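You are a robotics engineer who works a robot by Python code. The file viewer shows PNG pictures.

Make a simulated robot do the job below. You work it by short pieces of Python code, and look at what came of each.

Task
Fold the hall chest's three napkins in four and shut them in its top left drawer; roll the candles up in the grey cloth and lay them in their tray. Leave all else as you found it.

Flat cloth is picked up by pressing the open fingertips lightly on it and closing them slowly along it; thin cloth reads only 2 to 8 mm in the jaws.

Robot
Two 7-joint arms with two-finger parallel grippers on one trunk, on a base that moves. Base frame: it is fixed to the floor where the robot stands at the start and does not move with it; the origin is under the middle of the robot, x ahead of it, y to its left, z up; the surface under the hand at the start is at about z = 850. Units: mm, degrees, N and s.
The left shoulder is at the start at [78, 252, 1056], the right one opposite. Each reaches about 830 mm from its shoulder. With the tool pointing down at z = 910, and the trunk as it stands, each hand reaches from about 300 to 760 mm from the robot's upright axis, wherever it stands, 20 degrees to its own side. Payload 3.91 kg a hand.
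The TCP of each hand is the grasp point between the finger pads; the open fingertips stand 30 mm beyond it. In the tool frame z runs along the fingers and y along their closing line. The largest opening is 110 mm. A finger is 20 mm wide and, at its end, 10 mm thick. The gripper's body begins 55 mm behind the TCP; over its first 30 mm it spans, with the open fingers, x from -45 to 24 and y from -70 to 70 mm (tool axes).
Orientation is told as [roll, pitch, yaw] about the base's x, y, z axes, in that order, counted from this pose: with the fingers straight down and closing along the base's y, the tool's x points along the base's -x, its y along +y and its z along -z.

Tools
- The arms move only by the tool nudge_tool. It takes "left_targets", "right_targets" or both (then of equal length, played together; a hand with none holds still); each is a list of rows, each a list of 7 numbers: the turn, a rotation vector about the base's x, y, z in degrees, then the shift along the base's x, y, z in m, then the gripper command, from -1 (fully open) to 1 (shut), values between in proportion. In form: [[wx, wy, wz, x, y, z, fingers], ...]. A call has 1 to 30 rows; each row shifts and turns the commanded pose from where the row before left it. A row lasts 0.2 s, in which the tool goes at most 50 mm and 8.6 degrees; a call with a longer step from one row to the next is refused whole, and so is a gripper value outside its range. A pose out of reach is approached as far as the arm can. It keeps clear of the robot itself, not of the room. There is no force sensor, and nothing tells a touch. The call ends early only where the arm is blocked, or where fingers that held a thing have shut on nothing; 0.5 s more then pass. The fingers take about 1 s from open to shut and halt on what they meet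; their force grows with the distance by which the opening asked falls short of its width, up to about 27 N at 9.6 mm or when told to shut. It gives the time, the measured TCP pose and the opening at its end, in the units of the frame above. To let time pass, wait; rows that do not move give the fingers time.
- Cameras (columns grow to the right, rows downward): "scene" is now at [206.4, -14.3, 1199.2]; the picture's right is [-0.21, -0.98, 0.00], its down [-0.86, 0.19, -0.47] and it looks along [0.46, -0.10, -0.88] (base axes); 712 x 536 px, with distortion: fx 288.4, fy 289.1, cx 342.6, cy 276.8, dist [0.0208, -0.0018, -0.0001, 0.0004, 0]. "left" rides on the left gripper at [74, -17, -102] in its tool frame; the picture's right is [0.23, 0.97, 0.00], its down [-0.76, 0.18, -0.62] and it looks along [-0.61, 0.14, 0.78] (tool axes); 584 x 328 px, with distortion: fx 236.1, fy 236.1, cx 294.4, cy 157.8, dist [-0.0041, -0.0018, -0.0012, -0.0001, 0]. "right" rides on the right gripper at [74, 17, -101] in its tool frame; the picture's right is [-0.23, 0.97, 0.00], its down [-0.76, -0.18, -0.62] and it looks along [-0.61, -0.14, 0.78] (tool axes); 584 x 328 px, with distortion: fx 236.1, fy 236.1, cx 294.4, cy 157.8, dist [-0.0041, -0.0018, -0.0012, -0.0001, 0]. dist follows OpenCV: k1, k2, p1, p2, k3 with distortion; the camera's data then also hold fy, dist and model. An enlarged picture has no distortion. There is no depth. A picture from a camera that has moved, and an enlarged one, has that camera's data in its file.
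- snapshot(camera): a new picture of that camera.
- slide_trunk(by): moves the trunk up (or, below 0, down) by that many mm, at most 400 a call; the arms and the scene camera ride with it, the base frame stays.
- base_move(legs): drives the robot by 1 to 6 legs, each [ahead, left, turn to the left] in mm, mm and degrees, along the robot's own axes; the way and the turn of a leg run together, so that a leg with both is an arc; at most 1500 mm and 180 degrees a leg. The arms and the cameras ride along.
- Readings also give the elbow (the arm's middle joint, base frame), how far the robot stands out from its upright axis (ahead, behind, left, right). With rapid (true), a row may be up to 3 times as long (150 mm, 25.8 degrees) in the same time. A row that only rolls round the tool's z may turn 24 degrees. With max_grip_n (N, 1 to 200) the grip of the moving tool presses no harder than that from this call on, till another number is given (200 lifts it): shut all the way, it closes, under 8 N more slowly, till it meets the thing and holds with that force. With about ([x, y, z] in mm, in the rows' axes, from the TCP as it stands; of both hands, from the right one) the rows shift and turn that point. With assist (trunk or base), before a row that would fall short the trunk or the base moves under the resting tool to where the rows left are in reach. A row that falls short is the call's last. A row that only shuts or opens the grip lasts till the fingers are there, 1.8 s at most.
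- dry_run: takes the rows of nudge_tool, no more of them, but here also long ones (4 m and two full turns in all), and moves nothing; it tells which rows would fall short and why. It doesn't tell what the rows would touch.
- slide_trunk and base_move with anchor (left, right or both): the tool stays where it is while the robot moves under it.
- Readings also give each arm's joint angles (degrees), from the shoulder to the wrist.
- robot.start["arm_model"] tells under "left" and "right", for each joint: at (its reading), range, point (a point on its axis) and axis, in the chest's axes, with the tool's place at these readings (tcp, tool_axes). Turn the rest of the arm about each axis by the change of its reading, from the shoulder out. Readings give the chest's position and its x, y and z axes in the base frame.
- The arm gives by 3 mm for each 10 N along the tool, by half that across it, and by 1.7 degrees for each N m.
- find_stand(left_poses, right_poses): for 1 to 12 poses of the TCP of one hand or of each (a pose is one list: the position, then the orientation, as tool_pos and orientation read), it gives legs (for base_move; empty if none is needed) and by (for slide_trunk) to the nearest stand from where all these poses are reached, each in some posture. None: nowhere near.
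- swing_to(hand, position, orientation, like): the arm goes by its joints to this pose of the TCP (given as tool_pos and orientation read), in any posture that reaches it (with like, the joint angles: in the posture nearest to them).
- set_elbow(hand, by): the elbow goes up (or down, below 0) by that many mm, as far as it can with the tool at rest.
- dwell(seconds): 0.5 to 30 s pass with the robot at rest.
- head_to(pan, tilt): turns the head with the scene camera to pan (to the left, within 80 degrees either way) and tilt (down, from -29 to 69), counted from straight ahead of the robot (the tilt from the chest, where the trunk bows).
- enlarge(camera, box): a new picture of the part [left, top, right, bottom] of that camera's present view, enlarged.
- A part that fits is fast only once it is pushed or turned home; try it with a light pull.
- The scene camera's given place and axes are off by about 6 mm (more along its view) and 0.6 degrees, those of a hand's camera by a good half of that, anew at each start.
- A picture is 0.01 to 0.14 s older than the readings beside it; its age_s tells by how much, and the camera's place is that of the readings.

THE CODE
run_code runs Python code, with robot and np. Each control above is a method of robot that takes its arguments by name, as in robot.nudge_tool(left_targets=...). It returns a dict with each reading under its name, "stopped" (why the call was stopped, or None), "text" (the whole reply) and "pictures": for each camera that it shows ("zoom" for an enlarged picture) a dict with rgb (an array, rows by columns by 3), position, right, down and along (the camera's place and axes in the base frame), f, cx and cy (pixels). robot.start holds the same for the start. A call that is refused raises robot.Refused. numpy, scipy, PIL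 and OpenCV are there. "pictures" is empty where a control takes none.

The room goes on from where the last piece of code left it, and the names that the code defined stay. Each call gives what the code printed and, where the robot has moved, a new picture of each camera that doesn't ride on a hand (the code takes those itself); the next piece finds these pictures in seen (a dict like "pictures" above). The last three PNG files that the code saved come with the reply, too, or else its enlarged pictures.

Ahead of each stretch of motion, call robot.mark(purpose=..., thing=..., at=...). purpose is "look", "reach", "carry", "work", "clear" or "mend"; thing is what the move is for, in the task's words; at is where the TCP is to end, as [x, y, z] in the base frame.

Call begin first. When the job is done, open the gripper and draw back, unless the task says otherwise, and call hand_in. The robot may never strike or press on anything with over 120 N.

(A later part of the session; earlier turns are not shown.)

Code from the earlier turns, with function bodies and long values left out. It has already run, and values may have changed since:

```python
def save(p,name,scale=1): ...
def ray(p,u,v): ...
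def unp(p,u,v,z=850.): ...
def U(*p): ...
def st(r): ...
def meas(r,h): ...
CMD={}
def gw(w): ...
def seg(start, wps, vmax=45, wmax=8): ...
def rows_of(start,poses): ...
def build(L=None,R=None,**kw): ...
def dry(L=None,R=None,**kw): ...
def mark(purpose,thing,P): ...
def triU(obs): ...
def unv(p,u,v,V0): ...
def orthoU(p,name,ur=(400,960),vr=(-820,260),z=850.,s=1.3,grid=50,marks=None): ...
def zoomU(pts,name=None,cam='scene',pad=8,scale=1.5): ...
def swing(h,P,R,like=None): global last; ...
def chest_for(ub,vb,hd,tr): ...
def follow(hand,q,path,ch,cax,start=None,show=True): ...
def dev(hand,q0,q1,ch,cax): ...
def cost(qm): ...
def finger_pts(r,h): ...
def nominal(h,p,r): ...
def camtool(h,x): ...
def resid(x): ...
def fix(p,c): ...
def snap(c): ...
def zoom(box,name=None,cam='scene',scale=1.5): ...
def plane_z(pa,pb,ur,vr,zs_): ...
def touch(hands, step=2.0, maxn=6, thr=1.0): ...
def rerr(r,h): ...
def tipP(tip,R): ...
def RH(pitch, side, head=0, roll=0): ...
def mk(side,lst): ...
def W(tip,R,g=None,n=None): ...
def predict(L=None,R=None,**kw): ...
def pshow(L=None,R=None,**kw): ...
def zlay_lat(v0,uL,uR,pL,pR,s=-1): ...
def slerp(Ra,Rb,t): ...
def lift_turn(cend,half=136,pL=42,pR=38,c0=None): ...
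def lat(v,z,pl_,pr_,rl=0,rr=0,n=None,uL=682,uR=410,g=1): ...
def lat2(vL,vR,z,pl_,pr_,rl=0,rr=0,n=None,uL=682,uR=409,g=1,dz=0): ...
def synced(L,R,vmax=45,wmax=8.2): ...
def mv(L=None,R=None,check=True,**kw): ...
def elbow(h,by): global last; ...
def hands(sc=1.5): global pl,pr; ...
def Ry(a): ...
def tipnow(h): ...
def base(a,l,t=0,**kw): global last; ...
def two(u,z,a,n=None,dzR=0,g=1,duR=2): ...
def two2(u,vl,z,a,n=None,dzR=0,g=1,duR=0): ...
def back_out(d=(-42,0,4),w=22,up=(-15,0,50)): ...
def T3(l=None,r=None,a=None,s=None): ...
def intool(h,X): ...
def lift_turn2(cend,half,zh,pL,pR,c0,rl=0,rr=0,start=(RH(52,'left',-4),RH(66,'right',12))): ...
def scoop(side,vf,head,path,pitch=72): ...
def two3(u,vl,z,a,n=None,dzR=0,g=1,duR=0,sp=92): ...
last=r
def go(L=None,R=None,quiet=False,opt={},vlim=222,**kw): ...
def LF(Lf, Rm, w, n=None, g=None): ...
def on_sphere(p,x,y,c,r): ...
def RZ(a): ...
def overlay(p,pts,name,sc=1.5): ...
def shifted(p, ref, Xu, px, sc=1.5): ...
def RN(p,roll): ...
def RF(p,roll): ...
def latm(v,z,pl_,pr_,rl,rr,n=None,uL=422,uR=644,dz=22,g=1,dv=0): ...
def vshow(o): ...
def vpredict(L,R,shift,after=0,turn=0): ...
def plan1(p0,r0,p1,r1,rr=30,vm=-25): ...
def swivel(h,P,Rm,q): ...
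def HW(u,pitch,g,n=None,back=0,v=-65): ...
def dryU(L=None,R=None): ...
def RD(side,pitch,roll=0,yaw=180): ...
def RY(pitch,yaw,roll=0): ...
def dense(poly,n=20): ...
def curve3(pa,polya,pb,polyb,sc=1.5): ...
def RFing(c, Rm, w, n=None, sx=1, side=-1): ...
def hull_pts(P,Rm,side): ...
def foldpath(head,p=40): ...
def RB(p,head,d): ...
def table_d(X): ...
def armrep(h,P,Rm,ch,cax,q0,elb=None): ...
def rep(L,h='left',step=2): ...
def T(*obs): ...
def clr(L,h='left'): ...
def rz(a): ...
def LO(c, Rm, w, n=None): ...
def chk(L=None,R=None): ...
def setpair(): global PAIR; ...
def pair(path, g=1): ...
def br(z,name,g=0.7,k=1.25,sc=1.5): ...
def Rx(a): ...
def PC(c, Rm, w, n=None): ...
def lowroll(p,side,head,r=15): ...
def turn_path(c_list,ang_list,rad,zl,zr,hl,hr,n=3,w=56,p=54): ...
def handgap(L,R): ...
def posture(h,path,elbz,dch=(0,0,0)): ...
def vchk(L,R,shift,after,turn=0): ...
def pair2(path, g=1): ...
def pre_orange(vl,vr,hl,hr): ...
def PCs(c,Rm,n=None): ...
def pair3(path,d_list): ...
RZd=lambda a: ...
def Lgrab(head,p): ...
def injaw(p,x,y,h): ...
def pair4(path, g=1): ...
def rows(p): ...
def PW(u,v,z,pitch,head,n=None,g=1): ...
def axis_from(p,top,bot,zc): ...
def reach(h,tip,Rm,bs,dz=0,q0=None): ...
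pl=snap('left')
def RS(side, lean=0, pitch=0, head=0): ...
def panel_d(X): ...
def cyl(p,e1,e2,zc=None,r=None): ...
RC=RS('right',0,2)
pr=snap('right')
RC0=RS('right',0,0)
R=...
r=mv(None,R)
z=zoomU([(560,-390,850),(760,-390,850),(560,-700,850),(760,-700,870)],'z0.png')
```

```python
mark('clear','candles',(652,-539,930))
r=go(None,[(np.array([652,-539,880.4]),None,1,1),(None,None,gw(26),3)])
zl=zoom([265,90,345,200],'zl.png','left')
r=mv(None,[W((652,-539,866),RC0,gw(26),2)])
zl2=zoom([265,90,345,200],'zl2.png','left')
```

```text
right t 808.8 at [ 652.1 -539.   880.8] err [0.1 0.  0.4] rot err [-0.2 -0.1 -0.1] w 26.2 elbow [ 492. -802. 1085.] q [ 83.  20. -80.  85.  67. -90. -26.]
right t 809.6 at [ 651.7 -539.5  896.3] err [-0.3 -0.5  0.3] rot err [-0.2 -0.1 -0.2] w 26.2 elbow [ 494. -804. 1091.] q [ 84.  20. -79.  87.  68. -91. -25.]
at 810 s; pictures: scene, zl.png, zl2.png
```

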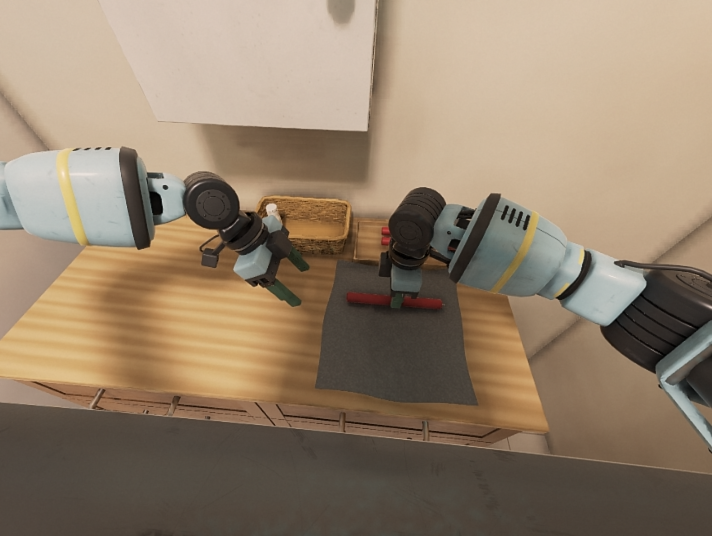

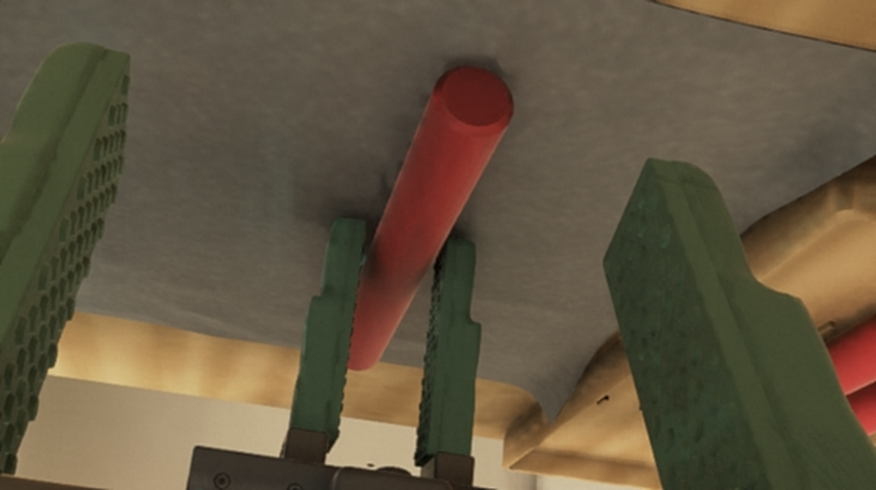

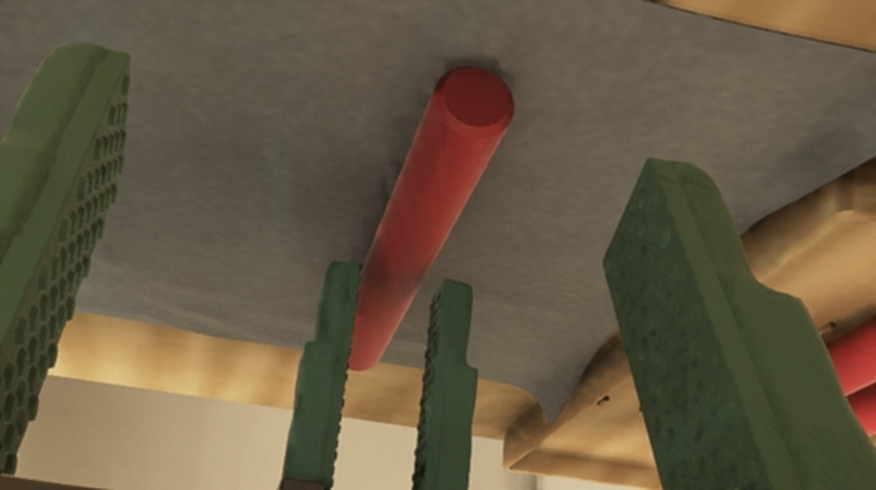

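```python
RC=RS('right',0,5)
R=[W((655,-541,888),RC0,gw(26),2),W((730,-578,905),RS('right',0,2),gw(26),3),W((805,-608,902),RC,gw(26),3),W((819.5,-611,886),RC,gw(26),2)]
chk(None,R); print(dryU(None,R+[W((822,-611,857),RC,gw(26),2)]))
mark('reach','candles',(819,-611,887))
r=mv(None,R)
pr=snap('right'); zr=zoom([200,0,400,160],'zr.png','right'); zl2=zoom([265,90,345,200],'zl2.png','left')
```

```text
right err 0.0 fore-panel 326 wrist-table/panel [193. 272.] hull panel 192.0 table 113.0 low v None | elbow v -806.0 -736.0 end [ 520. -736. 1137.] q2 8.0 q4 87.0 q6 -93.0 -81.0 q7 -60.0 -26.0
every row is in reach
right t 812.1 at [ 816.5 -610.6  916.3] err [-0.4  0.4  0.4] rot err [-0.   0.1  0. ] w 26.2 elbow [ 519. -735. 1135.] q [ 92.   8. -74.  38.  68. -82. -61.]
at 812 s; pictures: scene, zr.png, zl2.png
```

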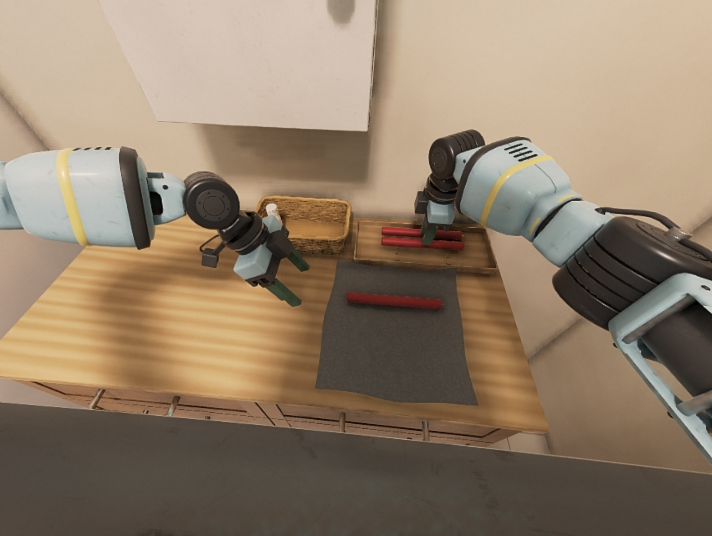

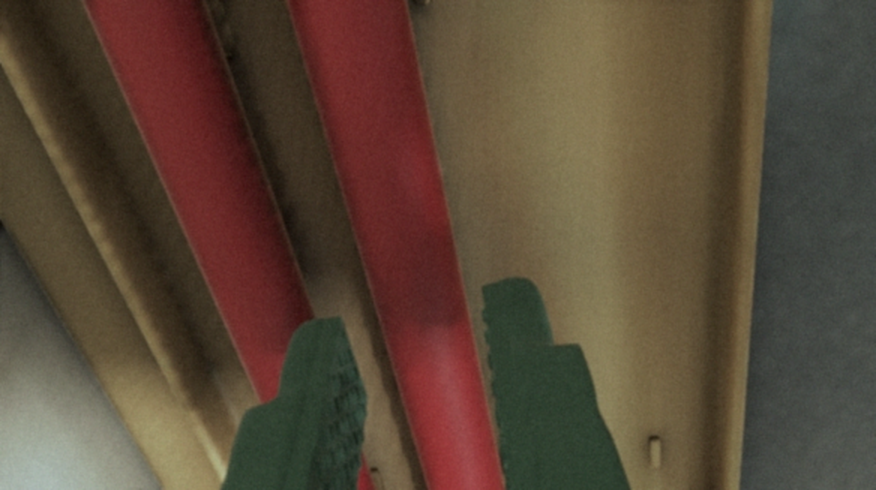

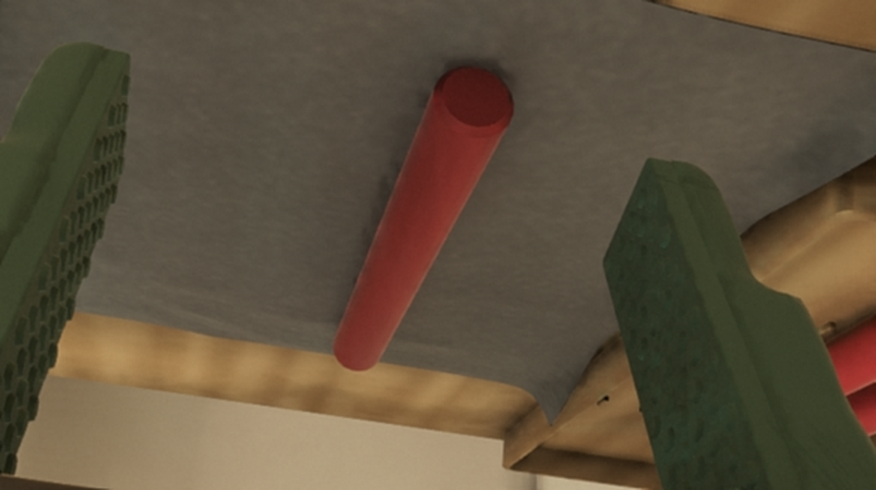

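```python
c2=cyl(zr,(355,230),(450,222),864); print(c2, cyl(zr,(186,230),(284,230),864))
u2=c2[0]+0.6
r=mv(None,[W((u2-0.6,-611,864),RC,gw(26),2),W((u2,-611,857),RC,gw(26),2)])
if abs(meas(r,'right')[0][2]-CMD['right']['P'][2])<1.5:
    r=go(None,[(None,None,1,1)],opt={'max_grip_n':10})
    if 19<r['right_gripper_width']<22:
        mark('carry','candles',(616,-539,883))
        R=[W((u2-2,-610,885),RC,1,2),W((770,-595,903),RC,1,2),W((690,-560,903),RS('right',0,2),1,2),W((628,-541,890),RC0,1,2),W((616,-539,868),RC0,1,2),W((616,-539,856),RC0,1,2)]
        r=mv(None,R)
pr=snap('right'); zr=zoom([200,0,400,160],'zr.png','right'); zl2=zoom([240,85,345,200],'zl2.png','left')
```

```text
[ 820.8 -627.5  864.    19.5] [ 856.2 -633.6  864.    19.3]
right t 813.1 at [ 817.9 -610.8  887.4] err [-0.9  0.2  0.5] rot err [-0.   0.1  0. ] w 26.2 elbow [ 517. -719. 1124.] q [ 90.   6. -74.  32.  67. -79. -64.]
right t 814.2 at [ 818.  -610.9  887.6] err [-0.8  0.1  0.7] rot err [-0. -0.  0.] w 20.3 elbow [ 517. -719. 1124.] q [ 90.   6. -74.  32.  67. -79. -64.]
right t 817.0 at [ 615.6 -539.   886.5] err [-0.4 -0.   0.5] rot err [-0.  -0.2  0. ] w 20.3 elbow [ 484. -819. 1079.] q [ 81.  23. -80.  95.  66. -92. -20.]
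at 817 s; pictures: scene, zr.png, zl2.png
```

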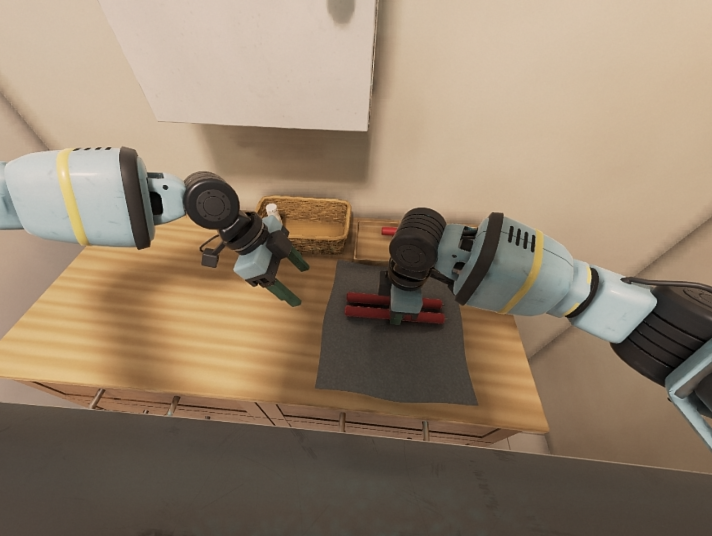

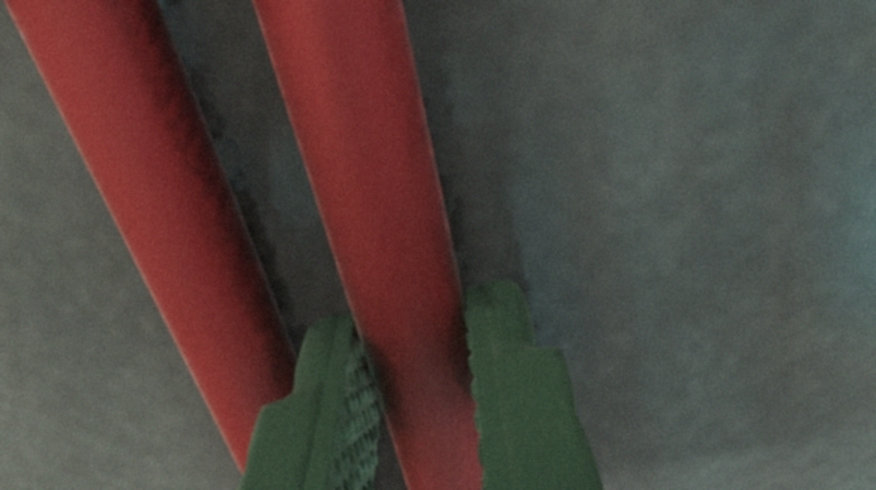

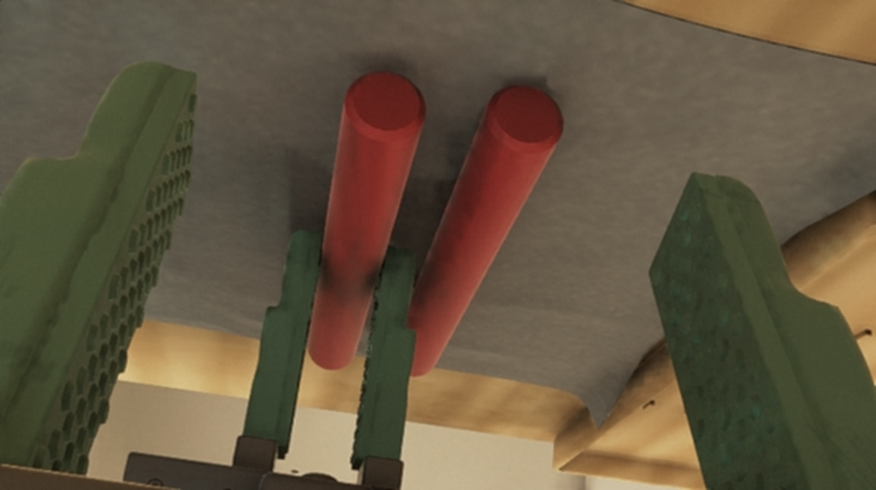

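```python
r=go(None,[W((616,-539,853.2),RC0,1,2)])
touch(['right'],1.0,2,thr=0.4)
zc_=meas(last,'right')[0][2]
mark('clear','candles',(616,-539,900))
r=go(None,[(np.array([616,-539,zc_-0.2]),None,1,1),(None,None,gw(25),3),W((616,-539,880),RC0,gw(25),3)])
zl2=zoom([240,85,345,200],'zl2.png','left')
z=zoomU([(560,-390,850),(760,-390,850),(560,-700,850),(760,-700,870)],'z0.png')
```

```text
right t 817.7 at [ 615.9 -539.2  883.9] err [-0.1 -0.2  0.7] rot err [-0.1 -0.2  0. ] w 20.3 elbow [ 484. -818. 1078.] q [ 81.  23. -80.  95.  66. -92. -20.]
right cmd 882.2 z 883.5 lag 0.6
right t 820.1 at [ 615.6 -539.1  911. ] err [-0.4 -0.1  1. ] rot err [-0.  -0.2 -0.1] w 25.2 elbow [ 488. -820. 1089.] q [ 83.  23. -78.  97.  68. -94. -19.]
at 820 s; pictures: scene, zl2.png, z0.png
```

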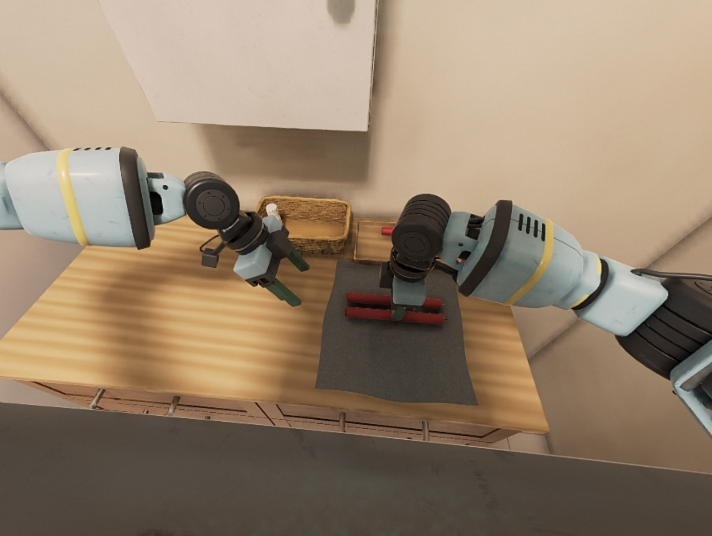

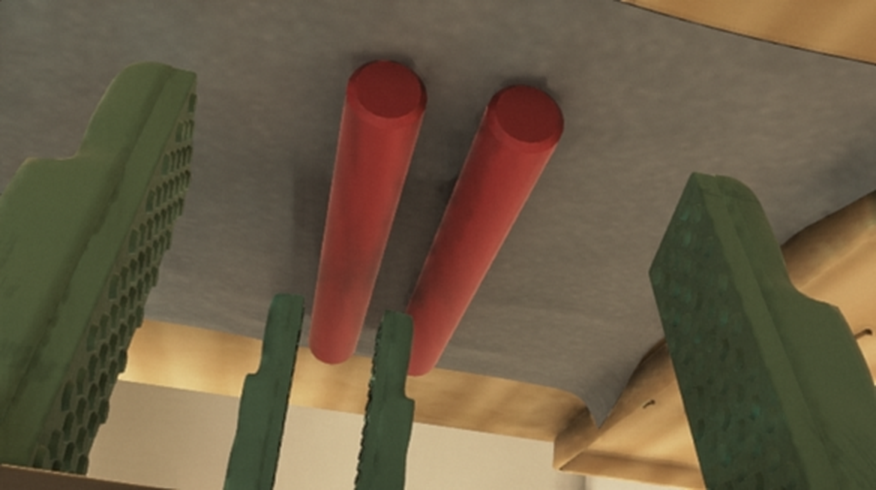

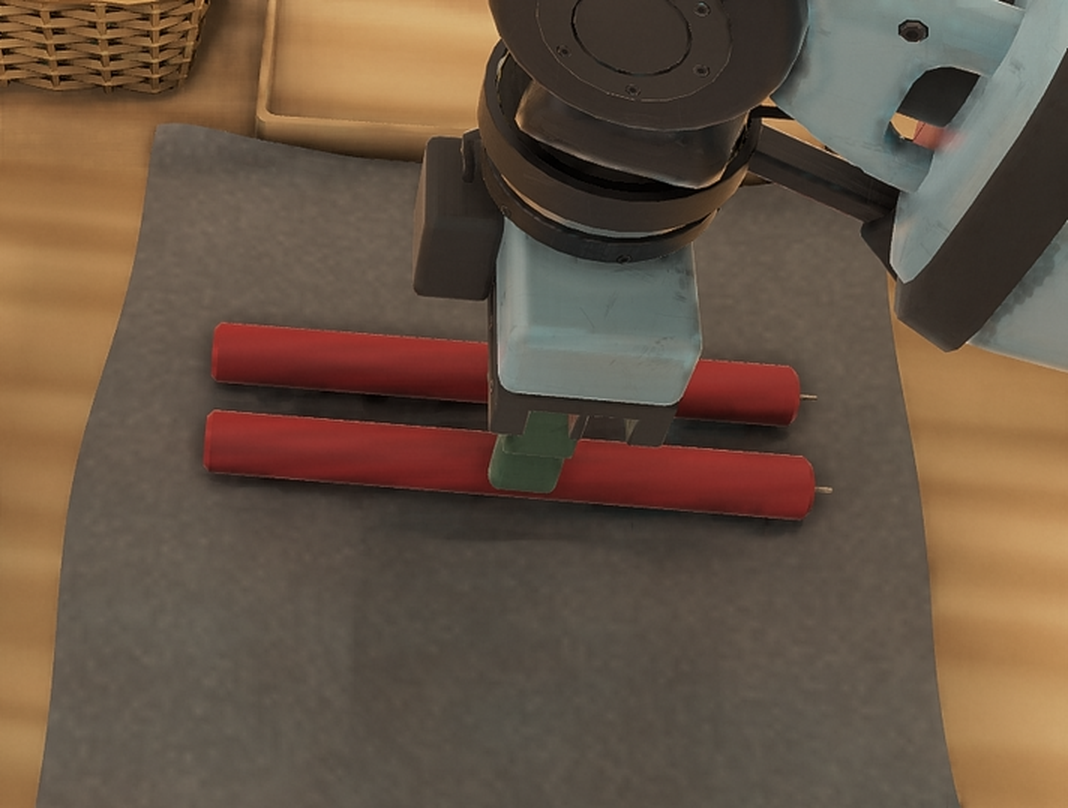

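```python
for x,y in [(386,92),(526,117)]: print(U(unp(zl2,x/1.5,y/1.5,859.5)).round(1), unv(zl2,x/1.5,y/1.5,-435).round(1))
print(cyl(zl2,(330,210),(400,220),859.5),cyl(zl2,(448,210),(510,230),859.5))
for x,y in [(207,441),(215,352),(813,488),(798,395)]: print(U(unp(z,x/1.5,y/1.5,860)).round(1))
RLf=RS('left',28)
RC=RS('right',0,13)
L=[W((628,-390,920),RLf,gw(76),3),W((634,-450,900),RLf,gw(76),3),W((636,-482,878),RLf,gw(76),2),W((636,-492,862),RLf,gw(76),2)]
R=[W((690,-575,902),RS('right',0,3),gw(26),3),W((790,-606,908),RS('right',0,9),gw(26),3),W((840,-611,900),RC,gw(26),2),W((852,-611,887),RC,gw(26),2)]
chk(L,R); print(handgap(L,R)); print(dryU(L,R)); print(dryU(None,R+[W((858.5,-611,859.5),RC,gw(26),2)]))
o=predict(None,R+[W((858.5,-611,859.5),RC,gw(26),2)])['right']; print(o['err'],o['Q'][-1].round())
```

```text
[ 616.7 -432.2  859.5] [ 616.9 -435.   857.7]
[ 653.2 -430.5  859.5] [ 654.2 -435.   856.5]
[ 620.  -503.5  859.5   22.2] [ 654.8 -492.1  859.5   20.1]
[ 616.8 -435.5  860. ]
[ 653.4 -435.1  860. ]
[ 617.8 -639.   860. ]
[ 654.7 -638.2  860. ]
left err 0.0 fore-panel 306 wrist-table/panel [159. 238.] hull panel 156.0 table 77.0 low v None | elbow v -136.0 -12.0 end [ 514. -136. 1185.] q2 18.0 q4 103.0 q6 -46.0 -40.0 q7 -40.0 -29.0
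right err 0.0 fore-panel 328 wrist-table/panel [199. 278.] hull panel 184.0 table 105.0 low v None | elbow v -824.0 -730.0 end [ 520. -730. 1136.] q2 7.0 q4 93.0 q6 -94.0 -74.0 q7 -61.0 -23.0
[138. 135. 133. 134. 137. 141. 141. 142. 140. 139.]
every row is in reach
every row is in reach
0.0002282311121452125 [ 92.   1. -75.  23.  66. -69. -67.]
at 820 s; pictures: scene
```

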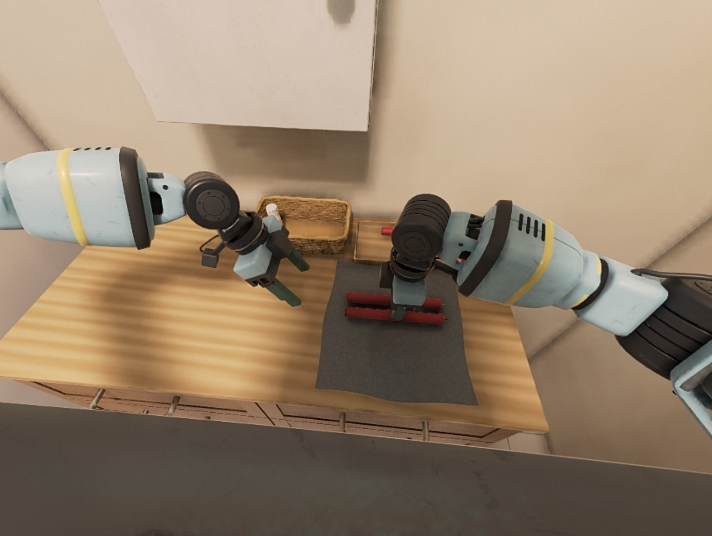

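```python
RLf=RS('left',38)
L=[W((630,-385,920),RS('left',33),gw(76),3),W((638,-440,900),RLf,gw(76),3),W((640,-472,877),RLf,gw(76),2),W((640,-486,859),RLf,gw(76),2)]
R=[W((690,-578,902),RS('right',0,3),gw(26),3),W((790,-612,908),RS('right',0,9),gw(26),3),W((838,-619,900),RC,gw(26),2),W((850.5,-619,887),RC,gw(26),2)]
chk(L,R); print(handgap(L,R))
mark('reach','candles',(640,-468,883))
r=mv(L,R)
pr=snap('right'); zr=zoom([200,0,400,160],'zr.png','right'); pl=snap('left'); save(pl,'l0.png',1.5)
z=zoomU([(560,-390,850),(760,-390,850),(560,-700,850),(760,-700,870)],'z0.png')
```

```text
left err 0.0 fore-panel 281 wrist-table/panel [140. 219.] hull panel 130.0 table 51.0 low v None | elbow v -105.0 -8.0 end [ 501. -105. 1156.] q2 24.0 q4 103.0 q6 -45.0 -34.0 q7 -42.0 -41.0
right err 0.0 fore-panel 328 wrist-table/panel [199. 278.] hull panel 184.0 table 105.0 low v None | elbow v -826.0 -740.0 end [ 519. -740. 1135.] q2 9.0 q4 93.0 q6 -94.0 -74.0 q7 -60.0 -23.0
[141. 144. 149. 152. 159. 166. 164. 165. 164. 163.]
left t 822.7 at [ 639.9 -467.7  882.9] err [-0.1 -0.2  0.3] rot err [ 0.2 -0.1 -0. ] w 74.9 elbow [ 501. -105. 1156.] q [  98.   24. -109.   88.  108.  -34.  -40.]
right t 822.7 at [ 843.3 -619.4  917. ] err [-0.4 -0.4  0.8] rot err [-0.1  0.1  0.1] w 25.2 elbow [ 518. -738. 1134.] q [ 92.   9. -75.  38.  64. -74. -61.]
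at 823 s; pictures: scene, zr.png, l0.png, z0.png
```

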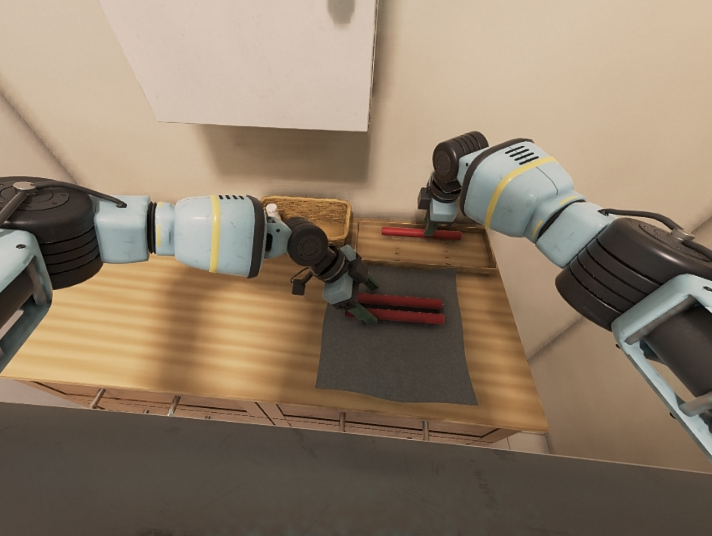

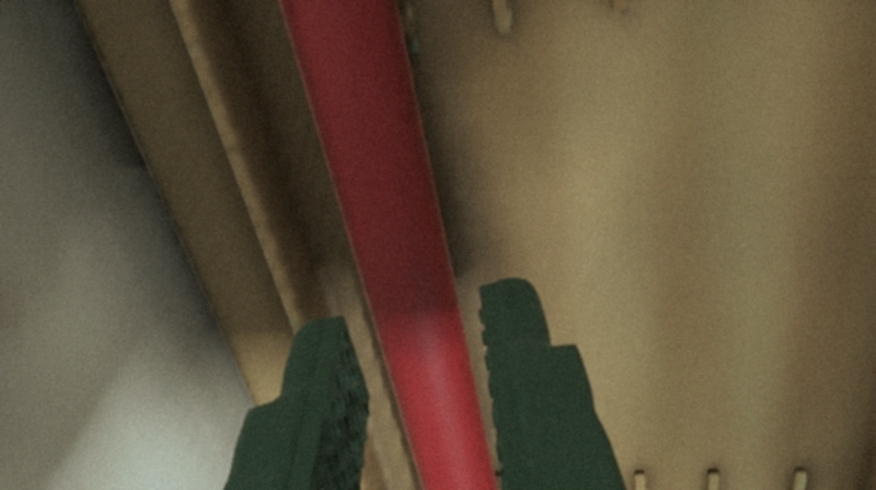

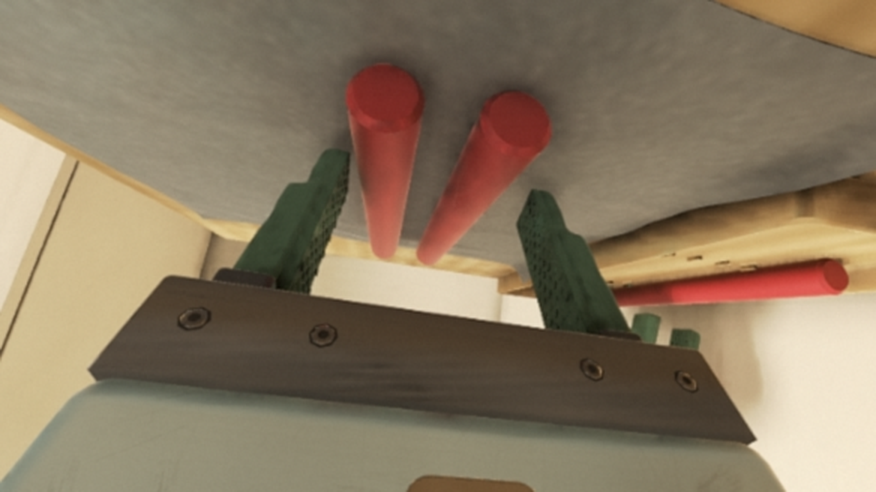

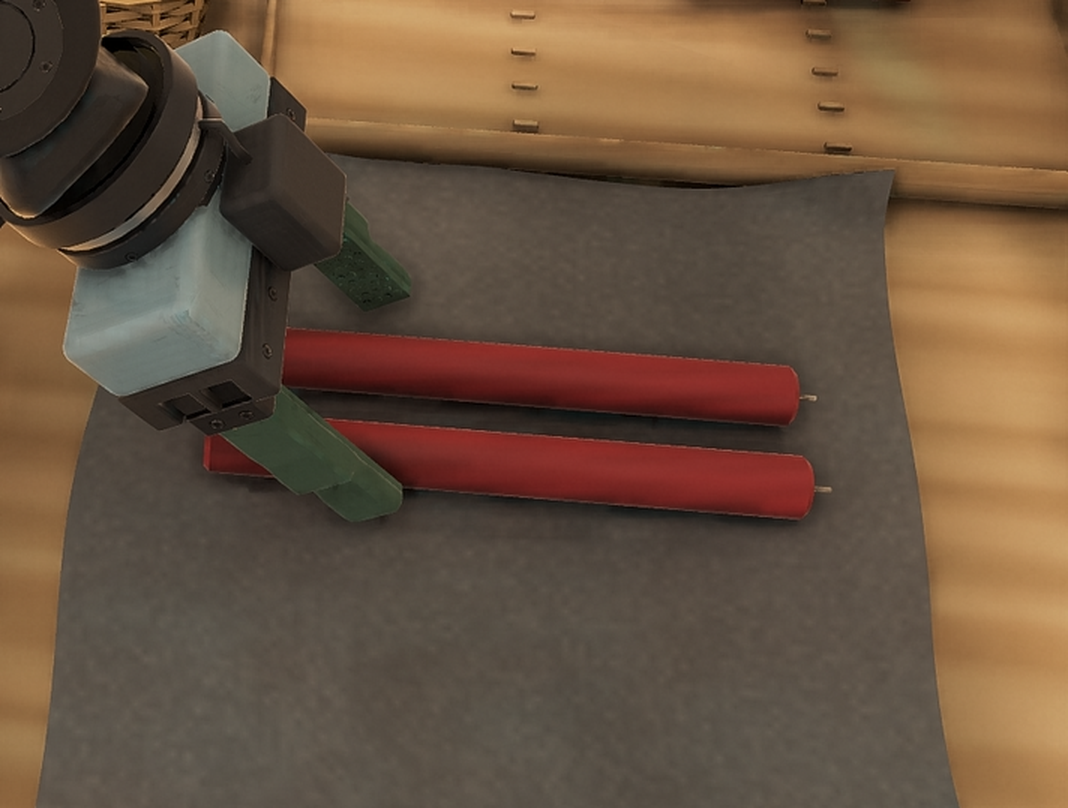

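```python
c3=cyl(zr,(352,240),(450,232),864); print(c3)
print('far rim inner',U(unp(zr,262/1.5,200/1.5,869)).round(1))
u3=c3[0]+1.2
L=[W((640,-487,857.5),RLf,gw(66),3),W((640,-487,857.5),RLf,gw(54),4)]
R=[W((u3-2,-619,868),RC,gw(25),3),W((u3,-619,859.3),RC,gw(25),4)]
mark('work','candles',(640,-468,881))
r=mv(L,R)
pr=snap('right'); zr=zoom([200,0,400,160],'zr.png','right'); pl=snap('left'); save(pl,'l0.png',1.5)
z=zoomU([(560,-390,850),(760,-390,850),(560,-700,850),(760,-700,870)],'z0.png')
```

```text
[ 856.6 -633.4  864.    20.6]
far rim inner [ 882.6 -646.7  869. ]
left t 824.4 at [ 640.  -468.1  881.2] err [-0.   0.4  0.1] rot err [-0.1 -0.1  0.1] w 53.9 elbow [ 500. -104. 1154.] q [  98.   24. -109.   88.  108.  -34.  -41.]
right t 824.4 at [ 850.8 -619.4  888.9] err [-0.2 -0.4  0.4] rot err [-0.   0.2  0.2] w 25.5 elbow [ 518. -706. 1129.] q [ 91.   3. -74.  25.  64. -70. -67.]
at 824 s; pictures: scene, zr.png, l0.png, z0.png
```

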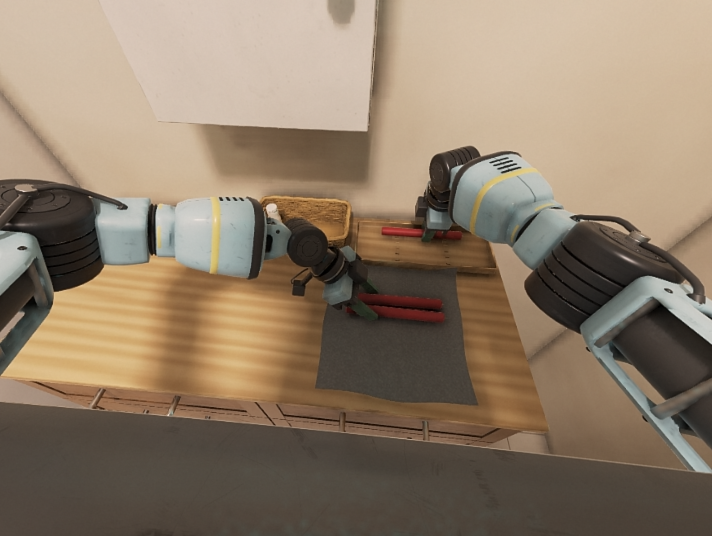

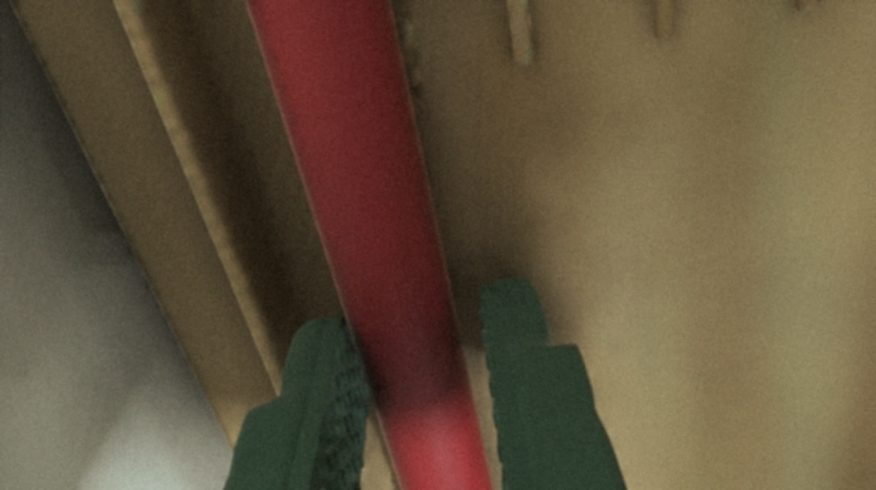

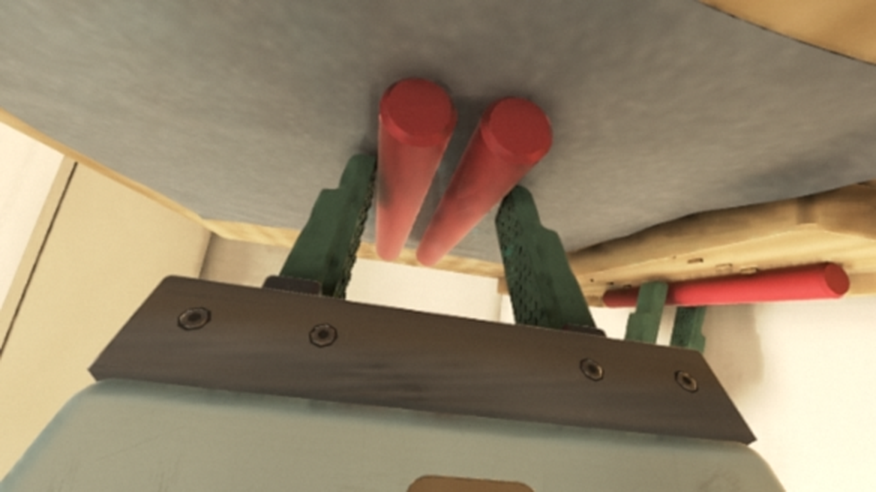

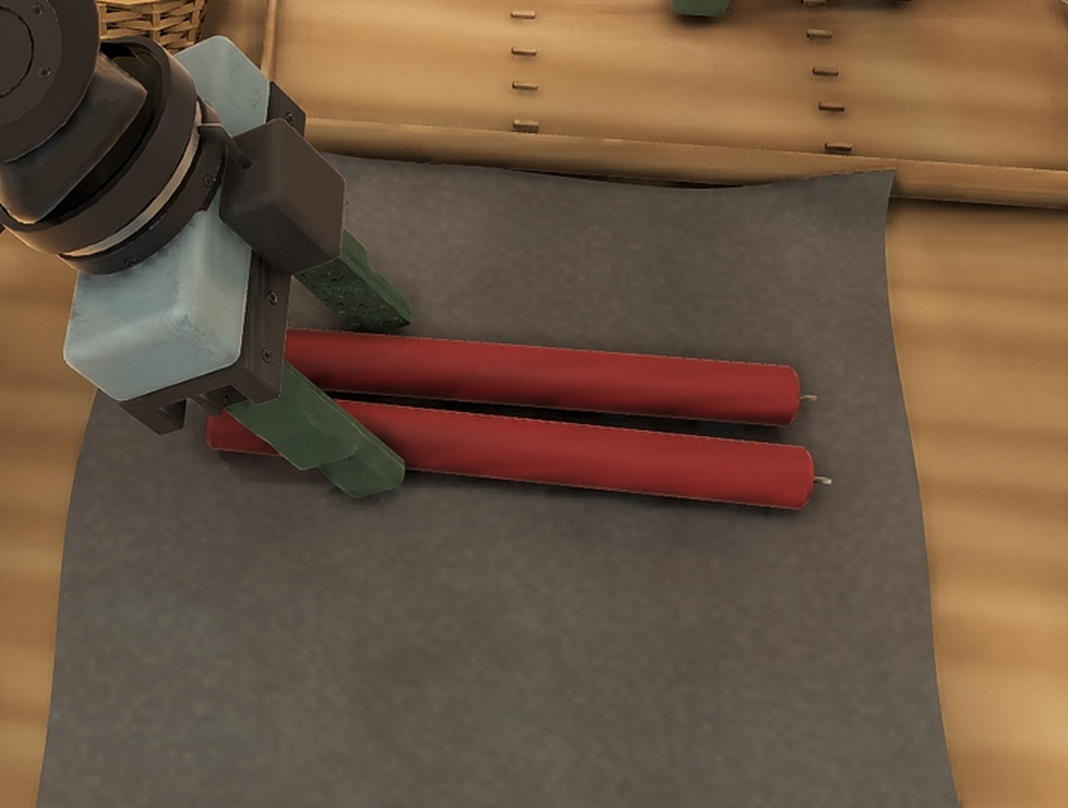

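```python
r=go([W((640,-487,857.5),RLf,gw(46),3),W((640,-487,857.5),RLf,gw(40.5),4)],[W((u3+0.8,-619,859.3),RC,gw(22),3),W((u3+0.8,-619,859.3),RC,1,4)],opt={'max_grip_n':10})
pr=snap('right'); zr=zoom([200,0,400,160],'zr.png','right'); pl=snap('left'); save(pl,'l0.png',1.5)
z=zoomU([(560,-390,850),(760,-390,850),(560,-700,850),(760,-700,870)],'z0.png')
```

```text
left t 826.4 at [ 640.  -468.2  881.1] err [-0.   0.3 -0. ] rot err [-0.1 -0.1  0.1] w 41.6 elbow [ 500. -104. 1154.] q [  98.   24. -109.   88.  108.  -34.  -41.]
right t 826.4 at [ 852.1 -619.5  888.8] err [ 0.2 -0.5  0.3] rot err [-0.   0.1  0.2] w 20.3 elbow [ 517. -702. 1130.] q [ 91.   3. -74.  24.  65. -70. -68.]
at 826 s; pictures: scene, zr.png, l0.png, z0.png
```

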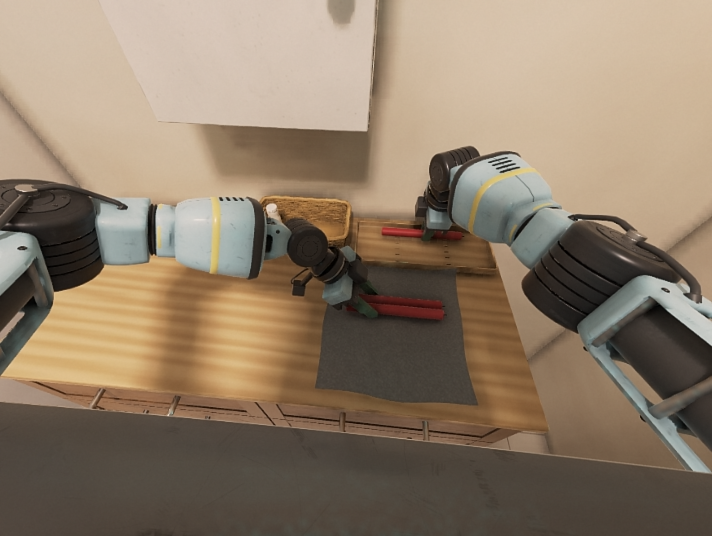

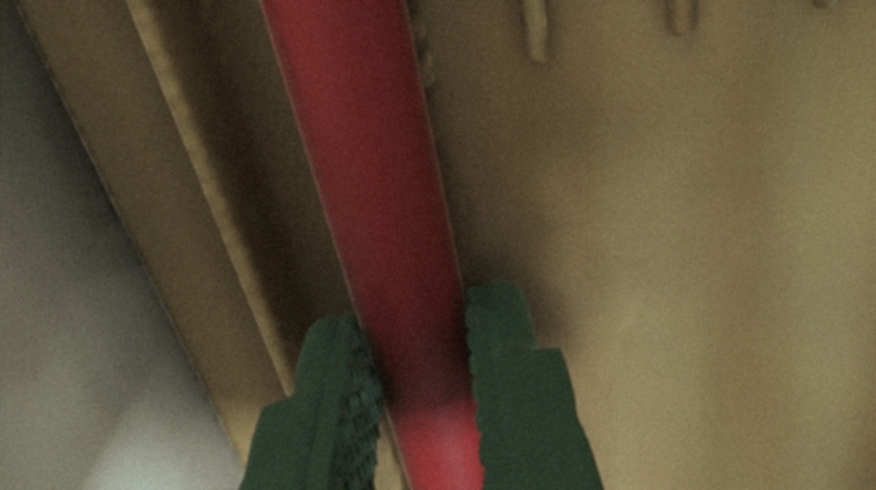

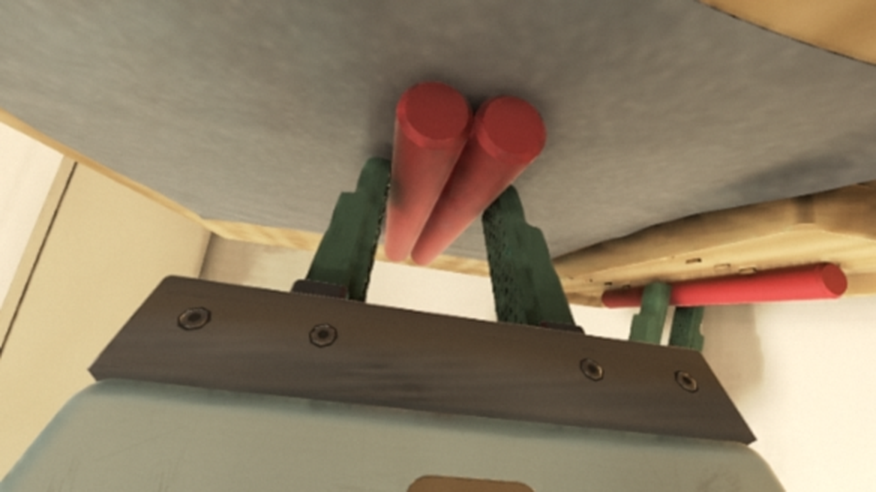

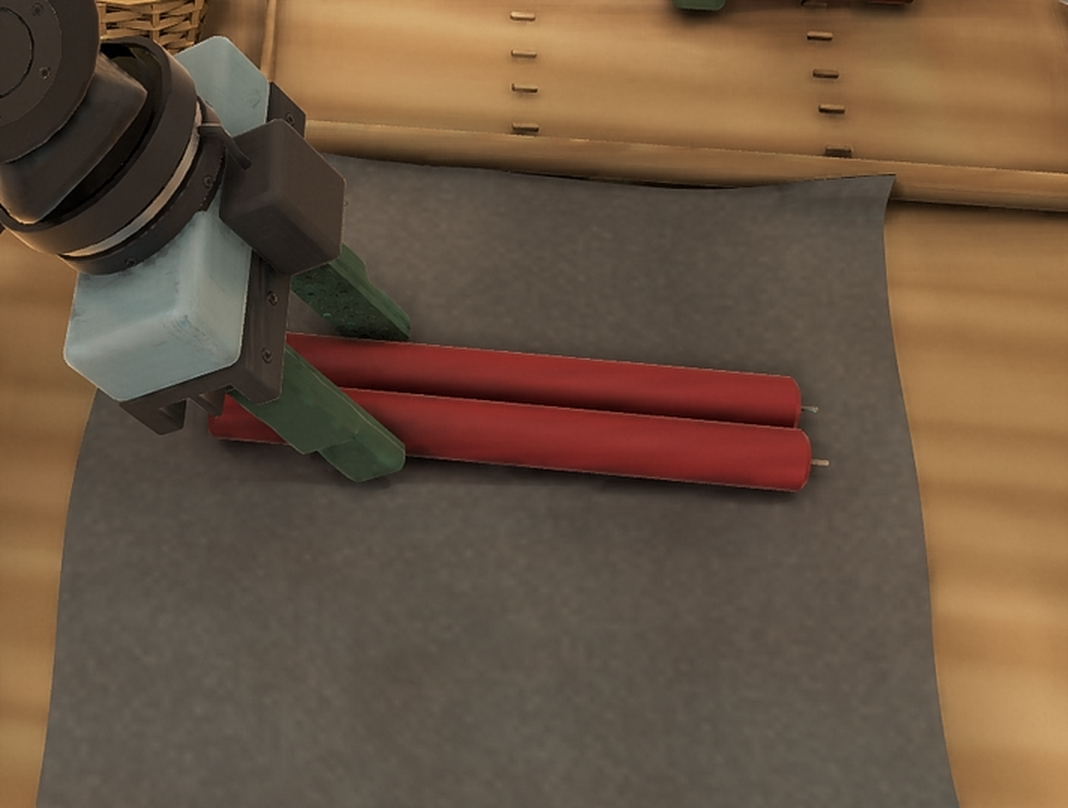

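```python
R=[W((u3-6,-618,888),RC,1,2),W((800,-603,908),RS('right',0,9),1,2),W((700,-564,912),RS('right',0,3),1,3),W((645,-548,900),RC0,1,2),W((638,-547,881),RC0,1,2)]
L=[(CMD['left']['P'],CMD['left']['R'],None,w[3]) for w in R]
chk(None,R); print(handgap(L,R))
mark('carry','candles',(638,-547,903))
r=mv(None,R)
pr=snap('right'); zr=zoom([200,0,400,160],'zr.png','right'); zl=zoom([230,40,400,190],'zl.png','left')
z=zoomU([(560,-390,850),(760,-390,850),(560,-700,850),(760,-700,870)],'z0.png')
```

```text
right err 0.0 fore-panel 321 wrist-table/panel [185. 264.] hull panel 170.0 table 91.0 low v None | elbow v -817.0 -723.0 end [ 489. -817. 1090.] q2 6.0 q4 92.0 q6 -96.0 -72.0 q7 -64.0 -24.0
[163. 163. 150. 137. 112.  91.  67.  48.  33.  28.  23.]
right t 829.0 at [ 638.7 -548.9  915.6] err [ 0.7 -1.9  4.6] rot err [-0.4 -0.5 -1.5] w 32.5 elbow [ 490. -818. 1094.] q [ 84.  23. -77.  92.  68. -94. -22.]
at 829 s; pictures: scene, zr.png, zl.png, z0.png
```

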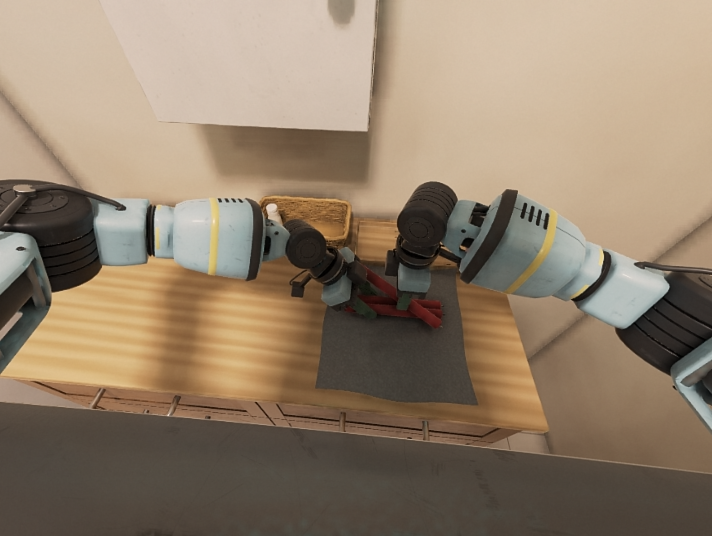

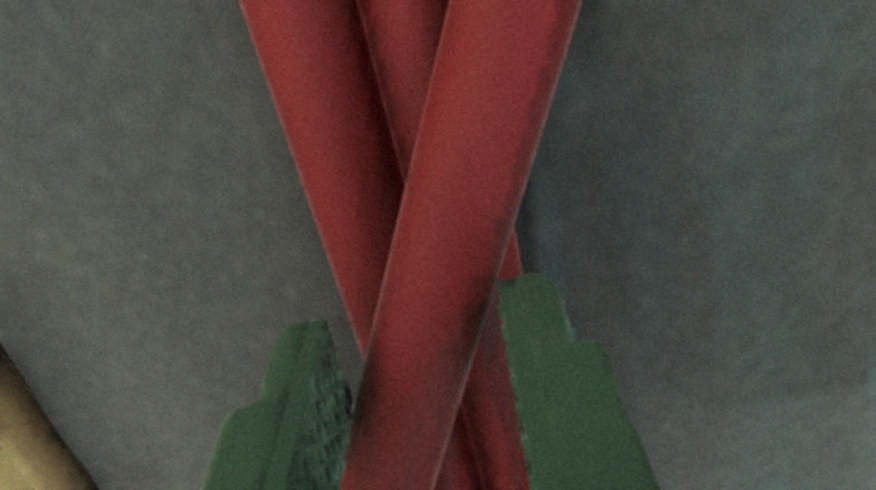

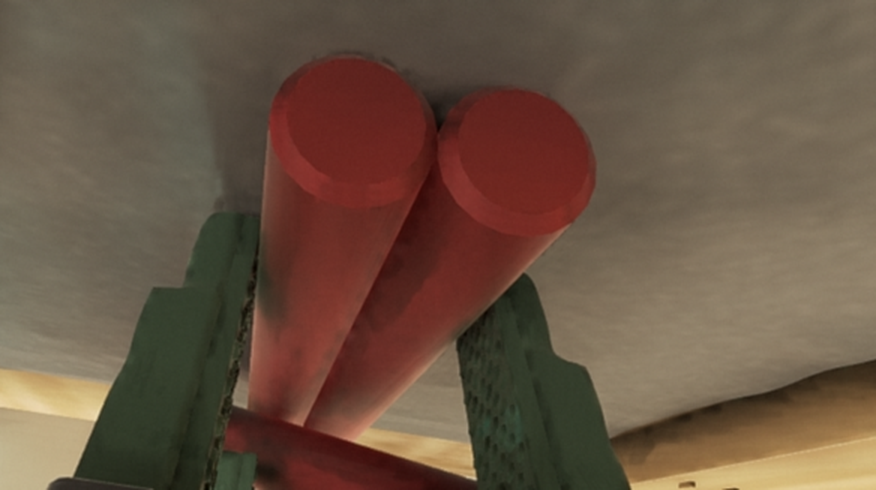

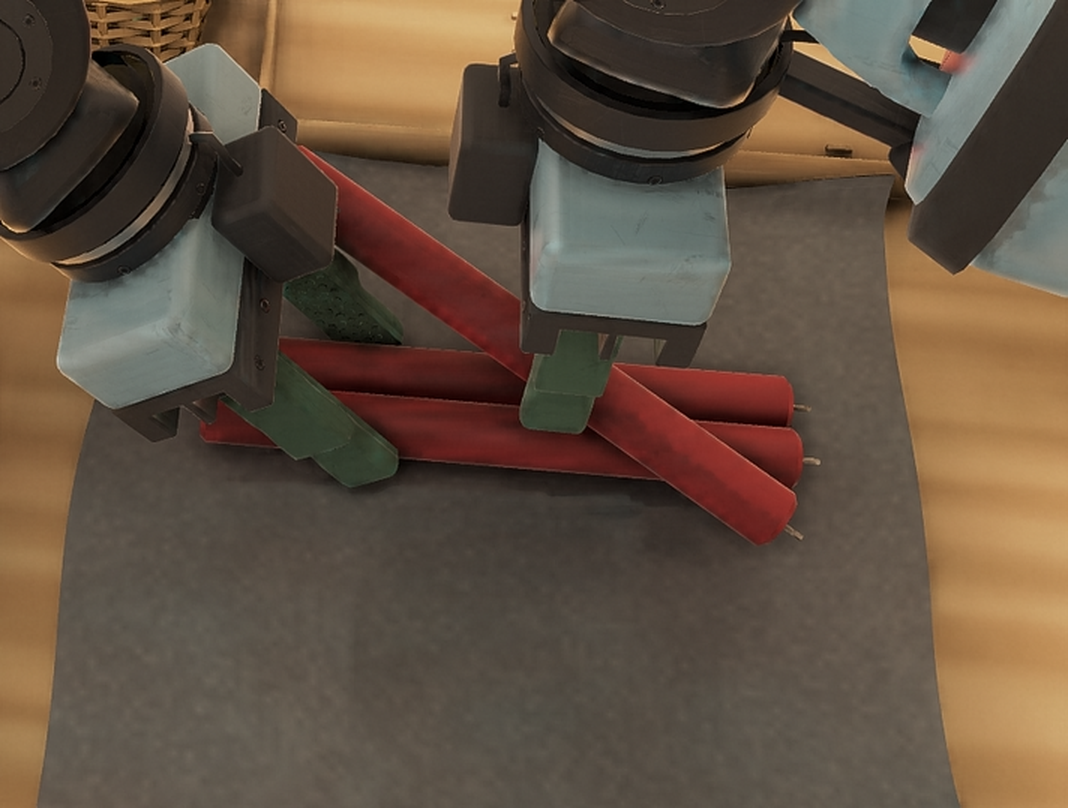

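```python
st(last); print(CMD['left']['P'],meas(last,'left')[0])
hands()
print(cyl(zr,(447,0),(582,0),r=10.45),cyl(zr,(385,280),(497,300),r=10.45))
def cyl3(p,a1,a2,b1,b2,r=10.45):
    # two silhouette lines -> axis point and direction
    o=U(p['position']); R_=lambda q:U(ray(p,q[0]/1.5,q[1]/1.5))
    na=np.cross(R_(a1),R_(a2)); nb=np.cross(R_(b1),R_(b2)); na/=np.linalg.norm(na); nb/=np.linalg.norm(nb)
    if na@R_(b1)<0: na=-na
    if nb@R_(a1)<0: nb=-nb
    d=np.cross(na,nb); d/=np.linalg.norm(d); d*=np.sign(d[1])
    X=o+np.linalg.solve(np.array([na,nb,d]),[r,r,0]); return X,d
X,d=cyl3(zr,(447,0),(345,470),(582,0),(437,480)); print(d.round(3),[(X+d*(v_-X[1])/d[1]).round(1) for v_ in (-630,-549,-455)])
X,d=cyl3(z,(302,147),(793,492),(337,248),(757,543)); print(d.round(3),[(X+d*(v_-X[1])/d[1]).round(1) for v_ in (-630,-549,-455)])
```

```text
stopped None; time_s 829.0; robot x, y, heading [109.3, -477.4, -5.0]; stands out [540.0, 280.0, 440.0, 420.0]; chest position [129.0, -480.8, 1220.2]; chest axes [[0.9513, -0.0802, -0.2976], [0.0839, 0.9965, -0.0002], [0.2965, -0.0248, 0.9547]]; trunk travel left (down, up) [-469.0, 45.0]; head pan, tilt [5.0, 51.9]; 
left uvz [ 638.  -465.6  879.5] ori [0.0, -38.1, -94.9] w 41.3 elbow [ 499. -102. 1153.] q [98.0, 24.0, -109.3, 88.0, 107.3, -33.8, -40.2]
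right uvz [ 638.7 -548.9  915.6] ori [-0.5, 0.4, 83.2] w 32.5 elbow [ 490. -818. 1094.] q [83.9, 22.8, -76.8, 92.2, 68.0, -94.3, -21.9]
[ 640.         -468.53015574  881.14032261] [ 638.03137068 -465.55505586  879.5       ]
[ 610.  -600.3  874.4   20.9] [ 632.6 -555.4  874.8   20.9]
[0.467 0.879 0.096] [array([ 594.2, -630. ,  871.5]), array([ 637.3, -549. ,  880.3]), array([ 687.2, -455. ,  890.6])]
[0.369 0.857 0.358] [array([ 607.8, -630. ,  852.2]), array([ 642.7, -549. ,  886.1]), array([ 683.2, -455. ,  925.3])]
at 829 s; pictures: l0.png, r0.png
```

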